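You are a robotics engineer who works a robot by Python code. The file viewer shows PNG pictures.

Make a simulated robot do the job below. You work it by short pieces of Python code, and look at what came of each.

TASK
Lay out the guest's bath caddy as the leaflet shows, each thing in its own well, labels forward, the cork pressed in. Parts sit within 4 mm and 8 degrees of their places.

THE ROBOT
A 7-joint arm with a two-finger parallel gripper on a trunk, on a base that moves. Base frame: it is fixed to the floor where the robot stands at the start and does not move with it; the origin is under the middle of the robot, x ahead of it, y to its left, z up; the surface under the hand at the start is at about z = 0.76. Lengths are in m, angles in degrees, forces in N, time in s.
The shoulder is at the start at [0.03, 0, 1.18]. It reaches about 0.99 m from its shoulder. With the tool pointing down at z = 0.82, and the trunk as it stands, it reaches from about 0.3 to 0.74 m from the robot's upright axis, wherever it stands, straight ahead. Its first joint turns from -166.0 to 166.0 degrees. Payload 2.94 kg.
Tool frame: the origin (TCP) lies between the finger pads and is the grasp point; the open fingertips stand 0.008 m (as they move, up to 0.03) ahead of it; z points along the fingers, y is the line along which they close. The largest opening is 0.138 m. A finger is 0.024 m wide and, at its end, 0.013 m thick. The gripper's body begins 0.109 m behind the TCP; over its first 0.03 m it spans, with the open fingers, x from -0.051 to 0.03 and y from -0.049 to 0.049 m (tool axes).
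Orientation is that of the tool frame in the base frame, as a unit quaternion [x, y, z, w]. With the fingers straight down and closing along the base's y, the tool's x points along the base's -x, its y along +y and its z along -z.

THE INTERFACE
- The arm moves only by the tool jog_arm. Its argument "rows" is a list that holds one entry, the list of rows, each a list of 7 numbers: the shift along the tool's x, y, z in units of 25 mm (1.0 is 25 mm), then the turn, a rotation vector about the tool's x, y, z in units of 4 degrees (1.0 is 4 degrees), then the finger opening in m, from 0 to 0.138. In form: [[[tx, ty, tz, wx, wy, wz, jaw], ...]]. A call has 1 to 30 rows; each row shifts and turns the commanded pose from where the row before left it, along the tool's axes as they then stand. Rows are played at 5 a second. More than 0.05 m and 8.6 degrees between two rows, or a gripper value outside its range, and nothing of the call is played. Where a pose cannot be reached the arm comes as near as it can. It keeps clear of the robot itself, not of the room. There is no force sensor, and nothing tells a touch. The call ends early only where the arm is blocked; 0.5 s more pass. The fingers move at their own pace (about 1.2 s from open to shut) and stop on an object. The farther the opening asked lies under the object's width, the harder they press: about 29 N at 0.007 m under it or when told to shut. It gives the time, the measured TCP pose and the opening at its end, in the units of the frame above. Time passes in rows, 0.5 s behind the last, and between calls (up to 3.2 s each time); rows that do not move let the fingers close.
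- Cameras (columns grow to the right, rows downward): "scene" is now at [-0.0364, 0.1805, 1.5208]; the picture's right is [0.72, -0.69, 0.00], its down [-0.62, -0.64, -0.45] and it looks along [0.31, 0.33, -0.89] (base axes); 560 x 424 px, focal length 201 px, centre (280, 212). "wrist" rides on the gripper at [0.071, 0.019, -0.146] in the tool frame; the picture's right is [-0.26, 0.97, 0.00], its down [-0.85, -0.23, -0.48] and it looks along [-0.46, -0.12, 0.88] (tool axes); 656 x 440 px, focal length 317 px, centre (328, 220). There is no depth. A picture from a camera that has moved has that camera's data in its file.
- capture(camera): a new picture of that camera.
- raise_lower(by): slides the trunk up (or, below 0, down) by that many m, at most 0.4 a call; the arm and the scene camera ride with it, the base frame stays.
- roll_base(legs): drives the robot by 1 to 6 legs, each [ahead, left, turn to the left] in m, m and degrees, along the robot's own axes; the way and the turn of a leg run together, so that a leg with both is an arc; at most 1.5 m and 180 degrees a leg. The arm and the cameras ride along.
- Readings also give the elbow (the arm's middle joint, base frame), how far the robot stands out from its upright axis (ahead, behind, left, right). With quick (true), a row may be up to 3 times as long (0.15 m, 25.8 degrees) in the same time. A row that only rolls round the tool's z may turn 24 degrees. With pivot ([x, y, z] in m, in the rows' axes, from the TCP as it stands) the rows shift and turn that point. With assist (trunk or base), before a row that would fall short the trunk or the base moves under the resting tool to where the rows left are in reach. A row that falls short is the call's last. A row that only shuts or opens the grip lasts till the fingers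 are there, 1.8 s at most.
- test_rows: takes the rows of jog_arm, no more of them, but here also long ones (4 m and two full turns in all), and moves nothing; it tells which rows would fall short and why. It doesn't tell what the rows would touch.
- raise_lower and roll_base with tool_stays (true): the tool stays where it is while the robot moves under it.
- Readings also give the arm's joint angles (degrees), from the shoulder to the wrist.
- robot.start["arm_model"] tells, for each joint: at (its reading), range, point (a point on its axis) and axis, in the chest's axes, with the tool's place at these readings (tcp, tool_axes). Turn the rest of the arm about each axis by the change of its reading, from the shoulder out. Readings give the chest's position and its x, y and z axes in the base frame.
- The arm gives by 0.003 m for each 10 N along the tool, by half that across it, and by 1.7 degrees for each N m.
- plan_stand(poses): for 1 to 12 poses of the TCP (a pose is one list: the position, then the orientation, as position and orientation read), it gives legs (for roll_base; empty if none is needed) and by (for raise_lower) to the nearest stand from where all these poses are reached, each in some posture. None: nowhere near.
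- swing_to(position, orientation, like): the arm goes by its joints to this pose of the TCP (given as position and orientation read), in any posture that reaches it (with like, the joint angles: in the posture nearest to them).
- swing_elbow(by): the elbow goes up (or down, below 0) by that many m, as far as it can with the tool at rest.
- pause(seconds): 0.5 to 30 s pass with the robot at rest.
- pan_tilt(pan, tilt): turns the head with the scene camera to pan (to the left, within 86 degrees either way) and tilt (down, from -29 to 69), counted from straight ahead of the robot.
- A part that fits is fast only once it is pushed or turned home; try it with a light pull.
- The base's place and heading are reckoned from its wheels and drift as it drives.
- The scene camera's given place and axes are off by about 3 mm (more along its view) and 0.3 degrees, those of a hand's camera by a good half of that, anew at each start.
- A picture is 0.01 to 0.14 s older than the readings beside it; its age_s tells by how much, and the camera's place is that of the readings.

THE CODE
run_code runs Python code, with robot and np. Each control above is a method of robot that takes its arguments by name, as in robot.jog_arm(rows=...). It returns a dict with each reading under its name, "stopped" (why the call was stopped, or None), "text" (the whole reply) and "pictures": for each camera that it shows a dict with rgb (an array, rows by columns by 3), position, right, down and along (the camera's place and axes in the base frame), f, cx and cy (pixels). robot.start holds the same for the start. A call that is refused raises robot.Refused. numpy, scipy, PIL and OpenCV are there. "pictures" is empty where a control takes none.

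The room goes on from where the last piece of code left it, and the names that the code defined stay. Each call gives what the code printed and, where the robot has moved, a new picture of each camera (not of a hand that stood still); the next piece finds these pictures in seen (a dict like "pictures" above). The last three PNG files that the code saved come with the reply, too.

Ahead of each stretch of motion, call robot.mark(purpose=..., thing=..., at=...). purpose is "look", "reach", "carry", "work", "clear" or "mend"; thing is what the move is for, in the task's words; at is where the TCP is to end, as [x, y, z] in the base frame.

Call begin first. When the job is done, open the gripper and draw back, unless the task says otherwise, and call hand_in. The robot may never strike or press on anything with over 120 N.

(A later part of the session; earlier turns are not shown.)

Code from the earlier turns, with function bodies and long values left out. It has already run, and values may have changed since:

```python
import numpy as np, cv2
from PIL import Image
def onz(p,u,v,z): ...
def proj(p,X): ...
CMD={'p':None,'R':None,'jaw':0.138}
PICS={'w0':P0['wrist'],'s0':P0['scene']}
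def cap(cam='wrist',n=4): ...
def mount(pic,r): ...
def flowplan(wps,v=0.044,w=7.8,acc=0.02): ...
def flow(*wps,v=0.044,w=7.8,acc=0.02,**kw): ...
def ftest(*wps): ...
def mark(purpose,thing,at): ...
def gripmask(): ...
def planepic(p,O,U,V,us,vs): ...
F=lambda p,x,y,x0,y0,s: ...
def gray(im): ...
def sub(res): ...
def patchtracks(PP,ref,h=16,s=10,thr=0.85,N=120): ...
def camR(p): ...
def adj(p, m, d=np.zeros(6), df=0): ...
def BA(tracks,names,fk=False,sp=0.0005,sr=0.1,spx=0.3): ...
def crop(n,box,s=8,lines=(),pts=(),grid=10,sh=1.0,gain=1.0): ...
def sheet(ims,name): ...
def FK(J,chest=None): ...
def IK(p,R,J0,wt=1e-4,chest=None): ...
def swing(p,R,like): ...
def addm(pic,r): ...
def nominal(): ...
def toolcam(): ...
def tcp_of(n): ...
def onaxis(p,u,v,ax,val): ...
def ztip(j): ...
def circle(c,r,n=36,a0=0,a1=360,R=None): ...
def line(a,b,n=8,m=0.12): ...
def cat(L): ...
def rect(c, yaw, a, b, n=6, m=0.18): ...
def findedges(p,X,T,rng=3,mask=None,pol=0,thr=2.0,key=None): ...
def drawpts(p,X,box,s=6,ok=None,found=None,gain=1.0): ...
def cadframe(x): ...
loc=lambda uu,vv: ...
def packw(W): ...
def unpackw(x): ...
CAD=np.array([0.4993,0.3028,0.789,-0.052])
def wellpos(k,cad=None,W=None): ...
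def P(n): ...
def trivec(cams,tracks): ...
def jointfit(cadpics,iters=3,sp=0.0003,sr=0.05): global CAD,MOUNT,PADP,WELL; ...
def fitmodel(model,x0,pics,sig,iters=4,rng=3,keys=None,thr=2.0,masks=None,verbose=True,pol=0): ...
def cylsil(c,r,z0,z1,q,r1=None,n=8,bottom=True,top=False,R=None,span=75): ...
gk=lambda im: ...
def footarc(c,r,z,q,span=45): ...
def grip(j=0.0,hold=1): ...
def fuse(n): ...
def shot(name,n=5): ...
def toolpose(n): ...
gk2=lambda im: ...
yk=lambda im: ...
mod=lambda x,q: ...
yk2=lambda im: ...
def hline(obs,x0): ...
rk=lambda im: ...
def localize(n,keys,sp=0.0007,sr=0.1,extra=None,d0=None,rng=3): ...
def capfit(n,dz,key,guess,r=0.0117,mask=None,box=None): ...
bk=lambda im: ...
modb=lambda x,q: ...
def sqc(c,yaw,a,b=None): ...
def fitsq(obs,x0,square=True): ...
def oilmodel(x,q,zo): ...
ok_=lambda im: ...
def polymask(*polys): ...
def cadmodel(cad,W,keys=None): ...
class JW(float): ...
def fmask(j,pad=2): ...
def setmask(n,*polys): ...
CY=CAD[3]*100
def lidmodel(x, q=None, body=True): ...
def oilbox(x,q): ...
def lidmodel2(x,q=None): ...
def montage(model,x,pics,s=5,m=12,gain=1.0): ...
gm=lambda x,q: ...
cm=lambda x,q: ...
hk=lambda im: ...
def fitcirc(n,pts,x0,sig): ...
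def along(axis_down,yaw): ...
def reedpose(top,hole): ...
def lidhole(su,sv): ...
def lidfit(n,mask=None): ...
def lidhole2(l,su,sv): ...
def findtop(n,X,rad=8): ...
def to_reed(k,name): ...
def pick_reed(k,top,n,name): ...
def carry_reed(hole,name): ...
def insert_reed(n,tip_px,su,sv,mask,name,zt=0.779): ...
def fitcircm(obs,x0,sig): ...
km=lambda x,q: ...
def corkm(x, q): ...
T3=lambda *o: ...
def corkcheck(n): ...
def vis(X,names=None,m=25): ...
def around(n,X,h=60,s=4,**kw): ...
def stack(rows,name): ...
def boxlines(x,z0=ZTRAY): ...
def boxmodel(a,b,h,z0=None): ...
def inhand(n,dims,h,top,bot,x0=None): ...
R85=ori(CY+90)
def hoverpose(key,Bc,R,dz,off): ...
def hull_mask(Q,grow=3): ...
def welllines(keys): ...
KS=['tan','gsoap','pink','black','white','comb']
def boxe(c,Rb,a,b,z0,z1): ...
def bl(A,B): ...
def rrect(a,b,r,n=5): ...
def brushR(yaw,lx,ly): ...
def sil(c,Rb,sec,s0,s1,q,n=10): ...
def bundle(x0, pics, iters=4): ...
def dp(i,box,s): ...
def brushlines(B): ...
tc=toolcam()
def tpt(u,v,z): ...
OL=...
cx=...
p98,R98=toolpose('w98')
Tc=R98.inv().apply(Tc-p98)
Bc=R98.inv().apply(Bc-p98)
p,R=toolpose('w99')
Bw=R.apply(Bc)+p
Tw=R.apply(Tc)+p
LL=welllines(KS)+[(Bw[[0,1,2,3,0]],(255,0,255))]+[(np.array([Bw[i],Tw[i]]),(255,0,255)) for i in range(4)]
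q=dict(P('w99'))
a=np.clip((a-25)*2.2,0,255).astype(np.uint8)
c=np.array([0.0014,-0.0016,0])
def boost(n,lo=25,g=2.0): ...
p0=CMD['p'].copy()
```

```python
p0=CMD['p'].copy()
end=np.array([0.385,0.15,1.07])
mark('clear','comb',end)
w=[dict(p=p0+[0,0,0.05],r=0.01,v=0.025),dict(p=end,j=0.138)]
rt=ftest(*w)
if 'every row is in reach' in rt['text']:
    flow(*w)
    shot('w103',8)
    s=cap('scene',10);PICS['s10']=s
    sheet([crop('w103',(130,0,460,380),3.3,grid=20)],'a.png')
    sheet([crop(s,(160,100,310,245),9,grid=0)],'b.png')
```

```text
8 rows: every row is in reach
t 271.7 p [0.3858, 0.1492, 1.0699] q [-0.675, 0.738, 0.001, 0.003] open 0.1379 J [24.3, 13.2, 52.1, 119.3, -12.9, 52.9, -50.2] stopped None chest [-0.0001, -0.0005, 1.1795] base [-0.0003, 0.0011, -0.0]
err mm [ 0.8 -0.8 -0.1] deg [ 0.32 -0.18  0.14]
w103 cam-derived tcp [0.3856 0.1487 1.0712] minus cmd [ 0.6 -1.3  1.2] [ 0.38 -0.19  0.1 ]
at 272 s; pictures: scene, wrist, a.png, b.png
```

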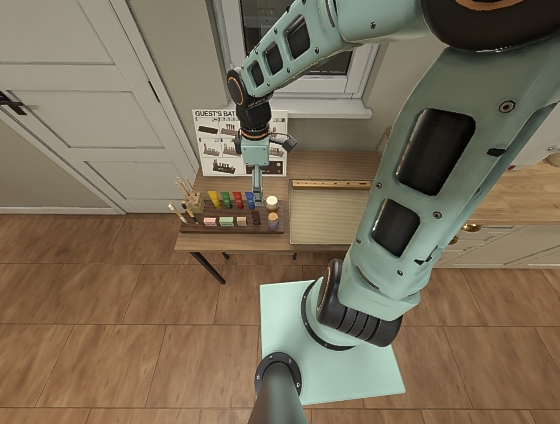

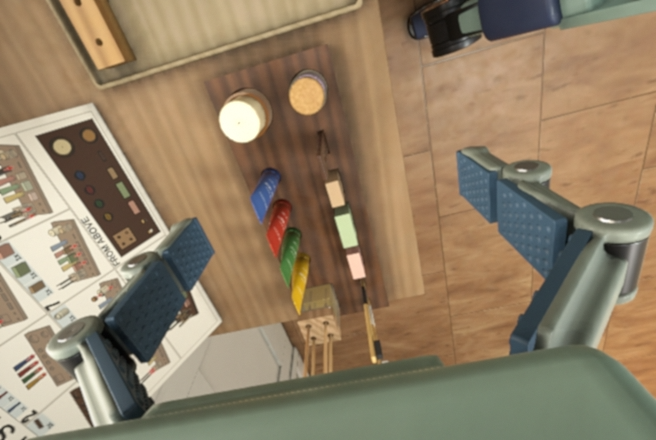

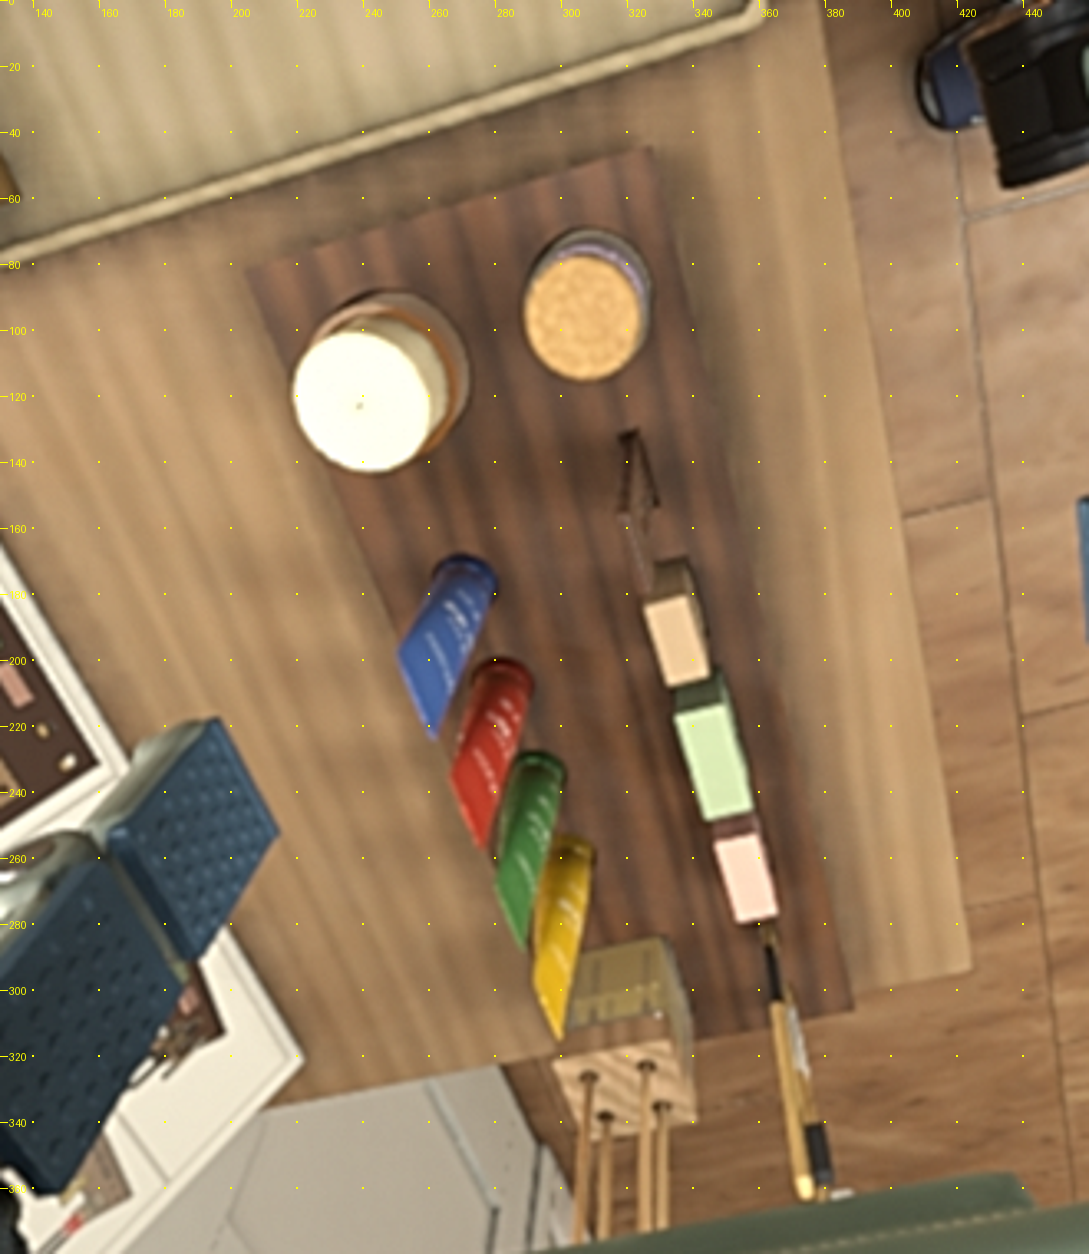

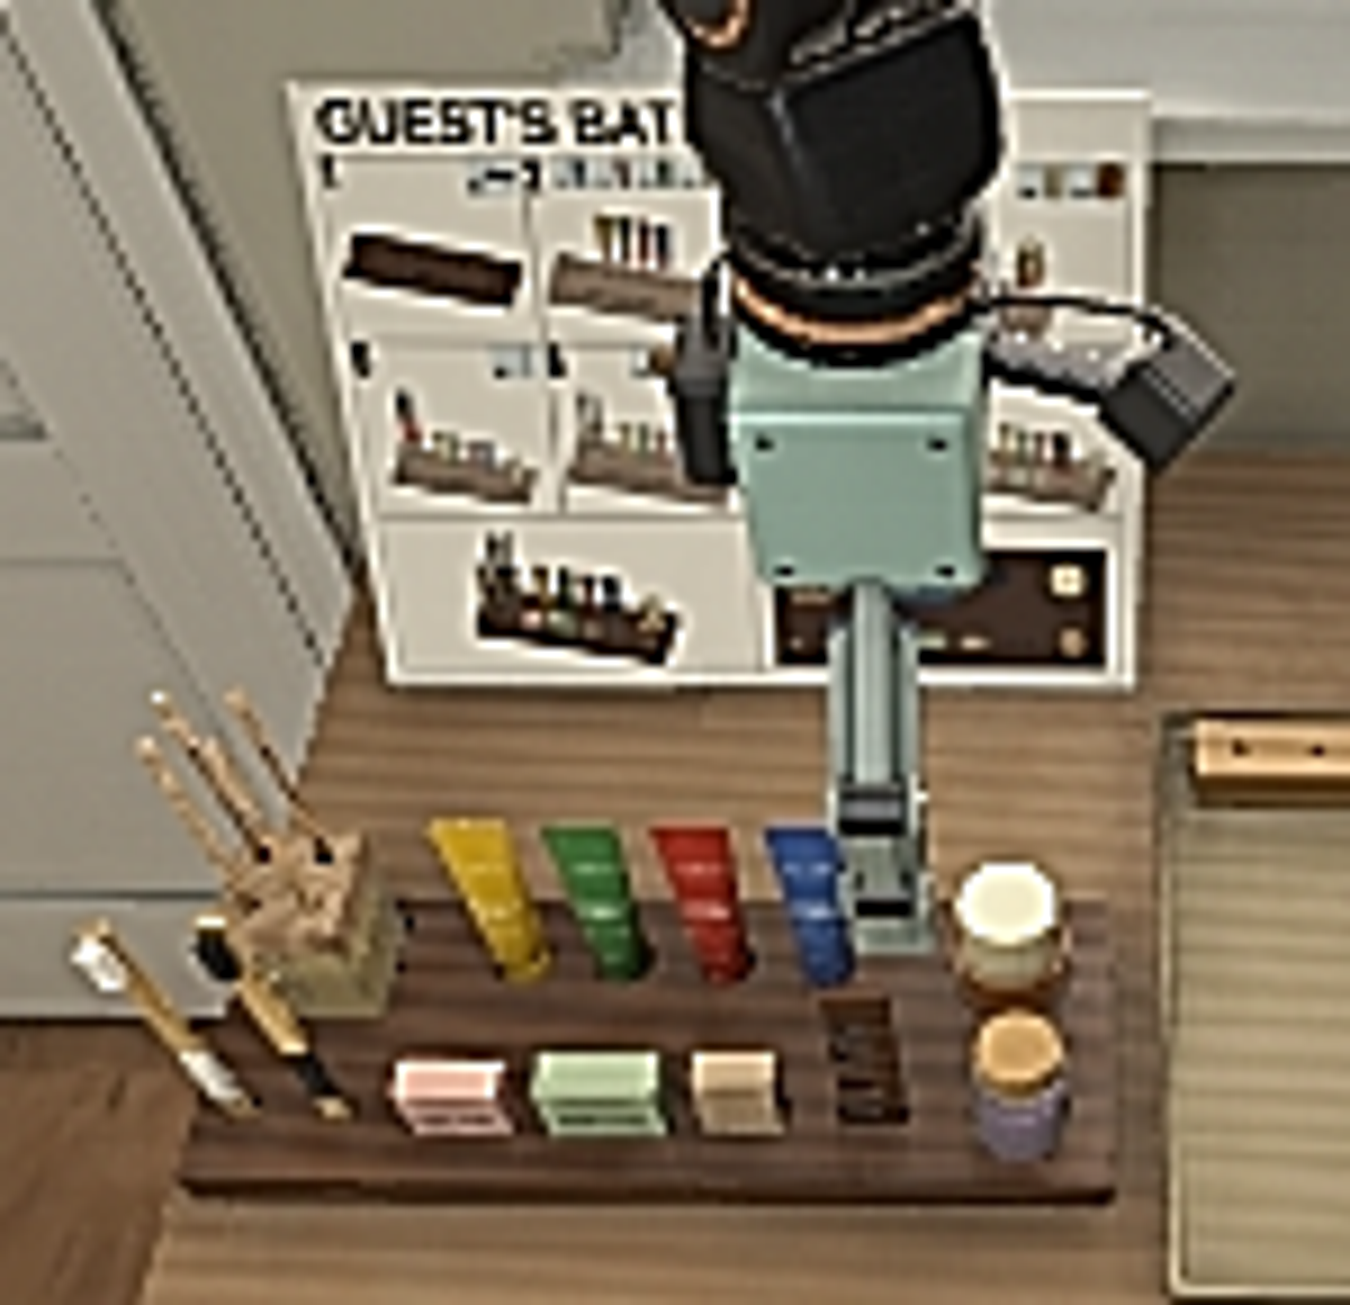

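```python
localize('w103',['outline','comb'],sp=0.0015,sr=0.15,extra=polymask([(200,80),(280,80),(345,280),(345,440),(200,440)]),rng=3)
def ideal(k,a,b,top): 
    c=wellpos(k).copy();c[2]=top;return boxlines(np.r_[c,CY,a,b],CAD[2])
LL=ideal('white',.0115,.0057,.9435)+ideal('black',.0115,.0057,.9435)+ideal('comb',.029,.0046,.893)+ideal('tan',.035,.0165,.829)+ideal('gsoap',.0538,.021,.8245)+ideal('pink',.0468,.0187,.82)
sheet([crop('w103',(300,120,380,290),6.5,lines=LL+[OL],grid=10,gain=1.2),crop('w103',(340,270,400,370),11,lines=LL+[OL],grid=10),crop('w103',(340,270,400,370),11,grid=10)],'a.png')
im=crop('w103',(20,100,200,280),5,grid=0).rotate(-118,expand=True,resample=Image.BICUBIC);im.save('b.png')
for k,(u,v),z in (('black',(374.2,359.8),.9435),):
    print(k,np.round((onz(P('w103'),u,v,z)-wellpos(k))*1e3,1))
```

```text
w103 delta [-0.03 -1.05  0.31] [-0.07 -0.   -0.1 ] n 69 med px 0.16
black [ -0.6  -1.4 156.9]
at 272 s; pictures: a.png, b.png
```

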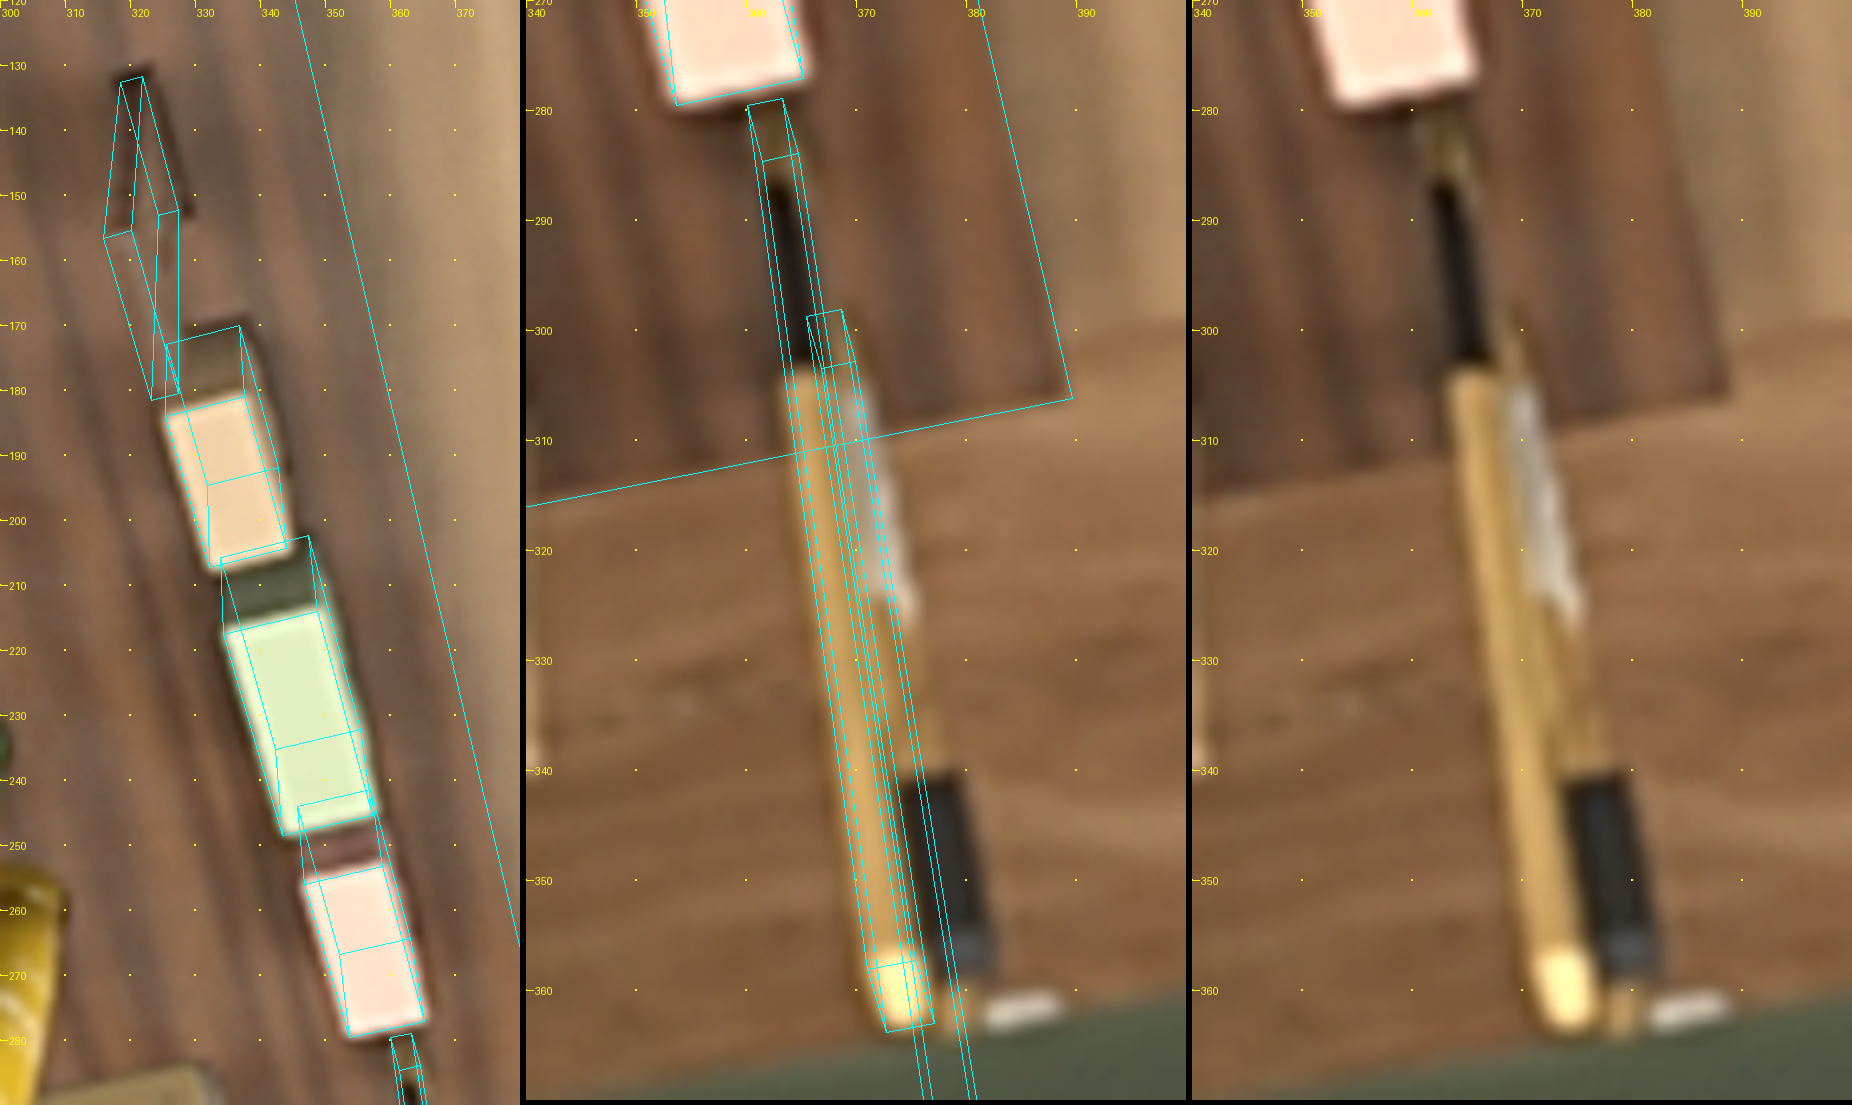

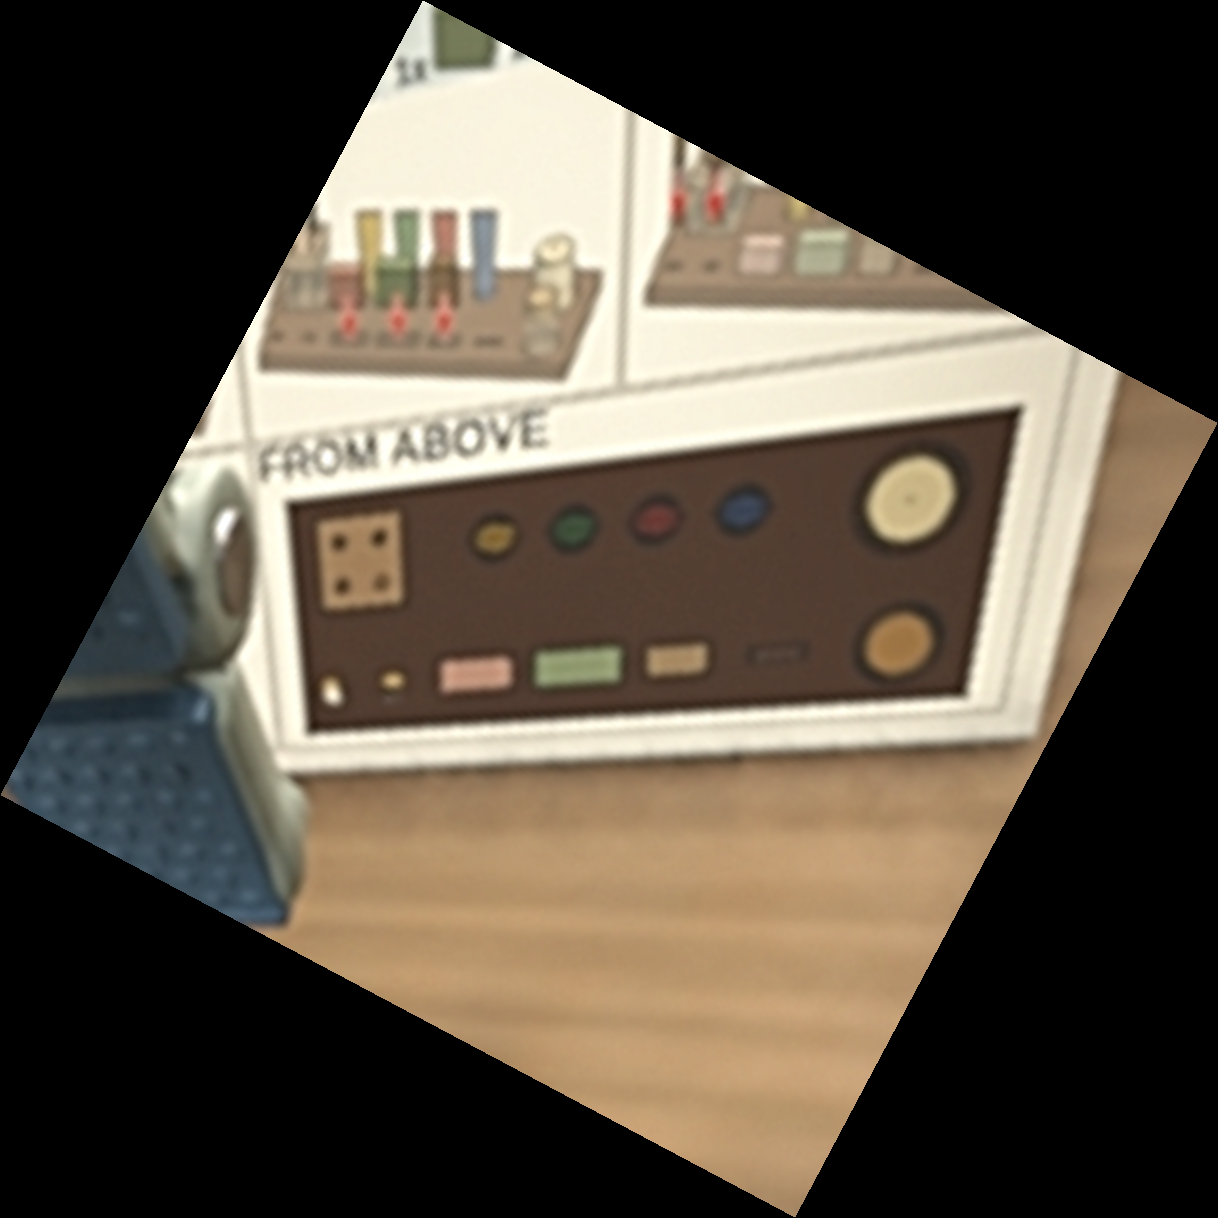

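```python
j=wellpos('jar')
def cm(x,q): return circle(x[:3],x[3],40)
localize('w74',['outline'],sp=0.003,sr=0.15,rng=5)
localize('w88',['black','outline'],sp=0.0015,sr=0.15,extra=polymask([(0,170),(250,150),(260,440),(0,440)])|polymask([(300,160),(400,150),(400,440),(250,440)]),rng=3)
x=fitmodel(cm,[j[0],j[1],0.849,0.019],['w103','w99','w74'],[.003,.003,.004,.002],rng=2)
print('cork top - jar well (mm)',np.round((x[:3]-j)*1e3,1))
C=circle(x[:3],x[3],60)[0];C=np.vstack([C,C[:1]])
sheet([around('w103',x[:3],40,7,grid=0,lines=[C]),around('w74',x[:3]-[0,0,0.02],60,4.7,grid=0,lines=[C]),around('w82',x[:3]-[0,0,0.03],70,4,grid=0,lines=[C])],'a.png')
```

```text
w74 delta [ 3.92  0.9  -4.85] [-0.04  0.06 -0.36] n 26 med px 0.13
w88 delta [ 0.37 -0.75 -1.37] [-0.02 -0.    0.02] n 37 med px 0.2
fit [0.3972 0.1161 0.8486 0.0188] sd [0.0001 0.0001 0.0003 0.0001] n [40, 40, 18] med px 0.42
cork top - jar well (mm) [-1.3  0.3 62. ]
at 272 s; pictures: a.png
```

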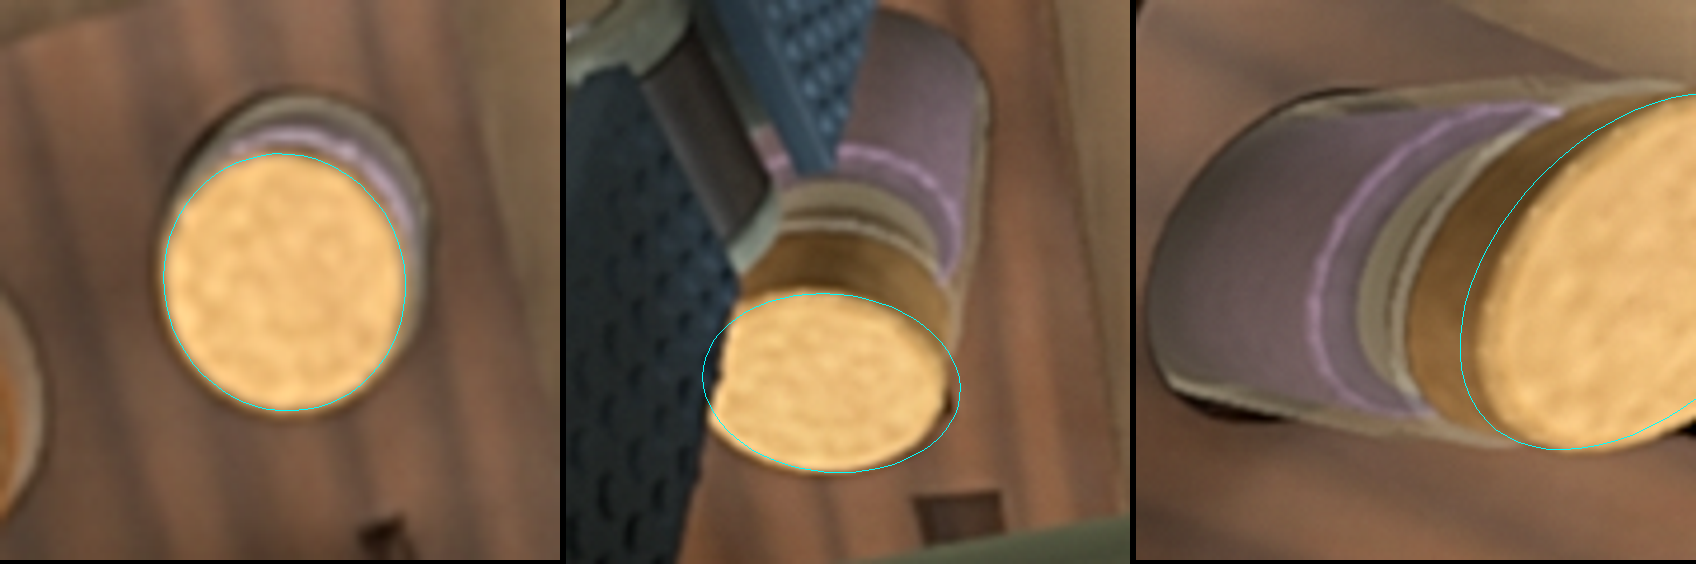

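Request:
hand_in()

```text
Handed in.
```

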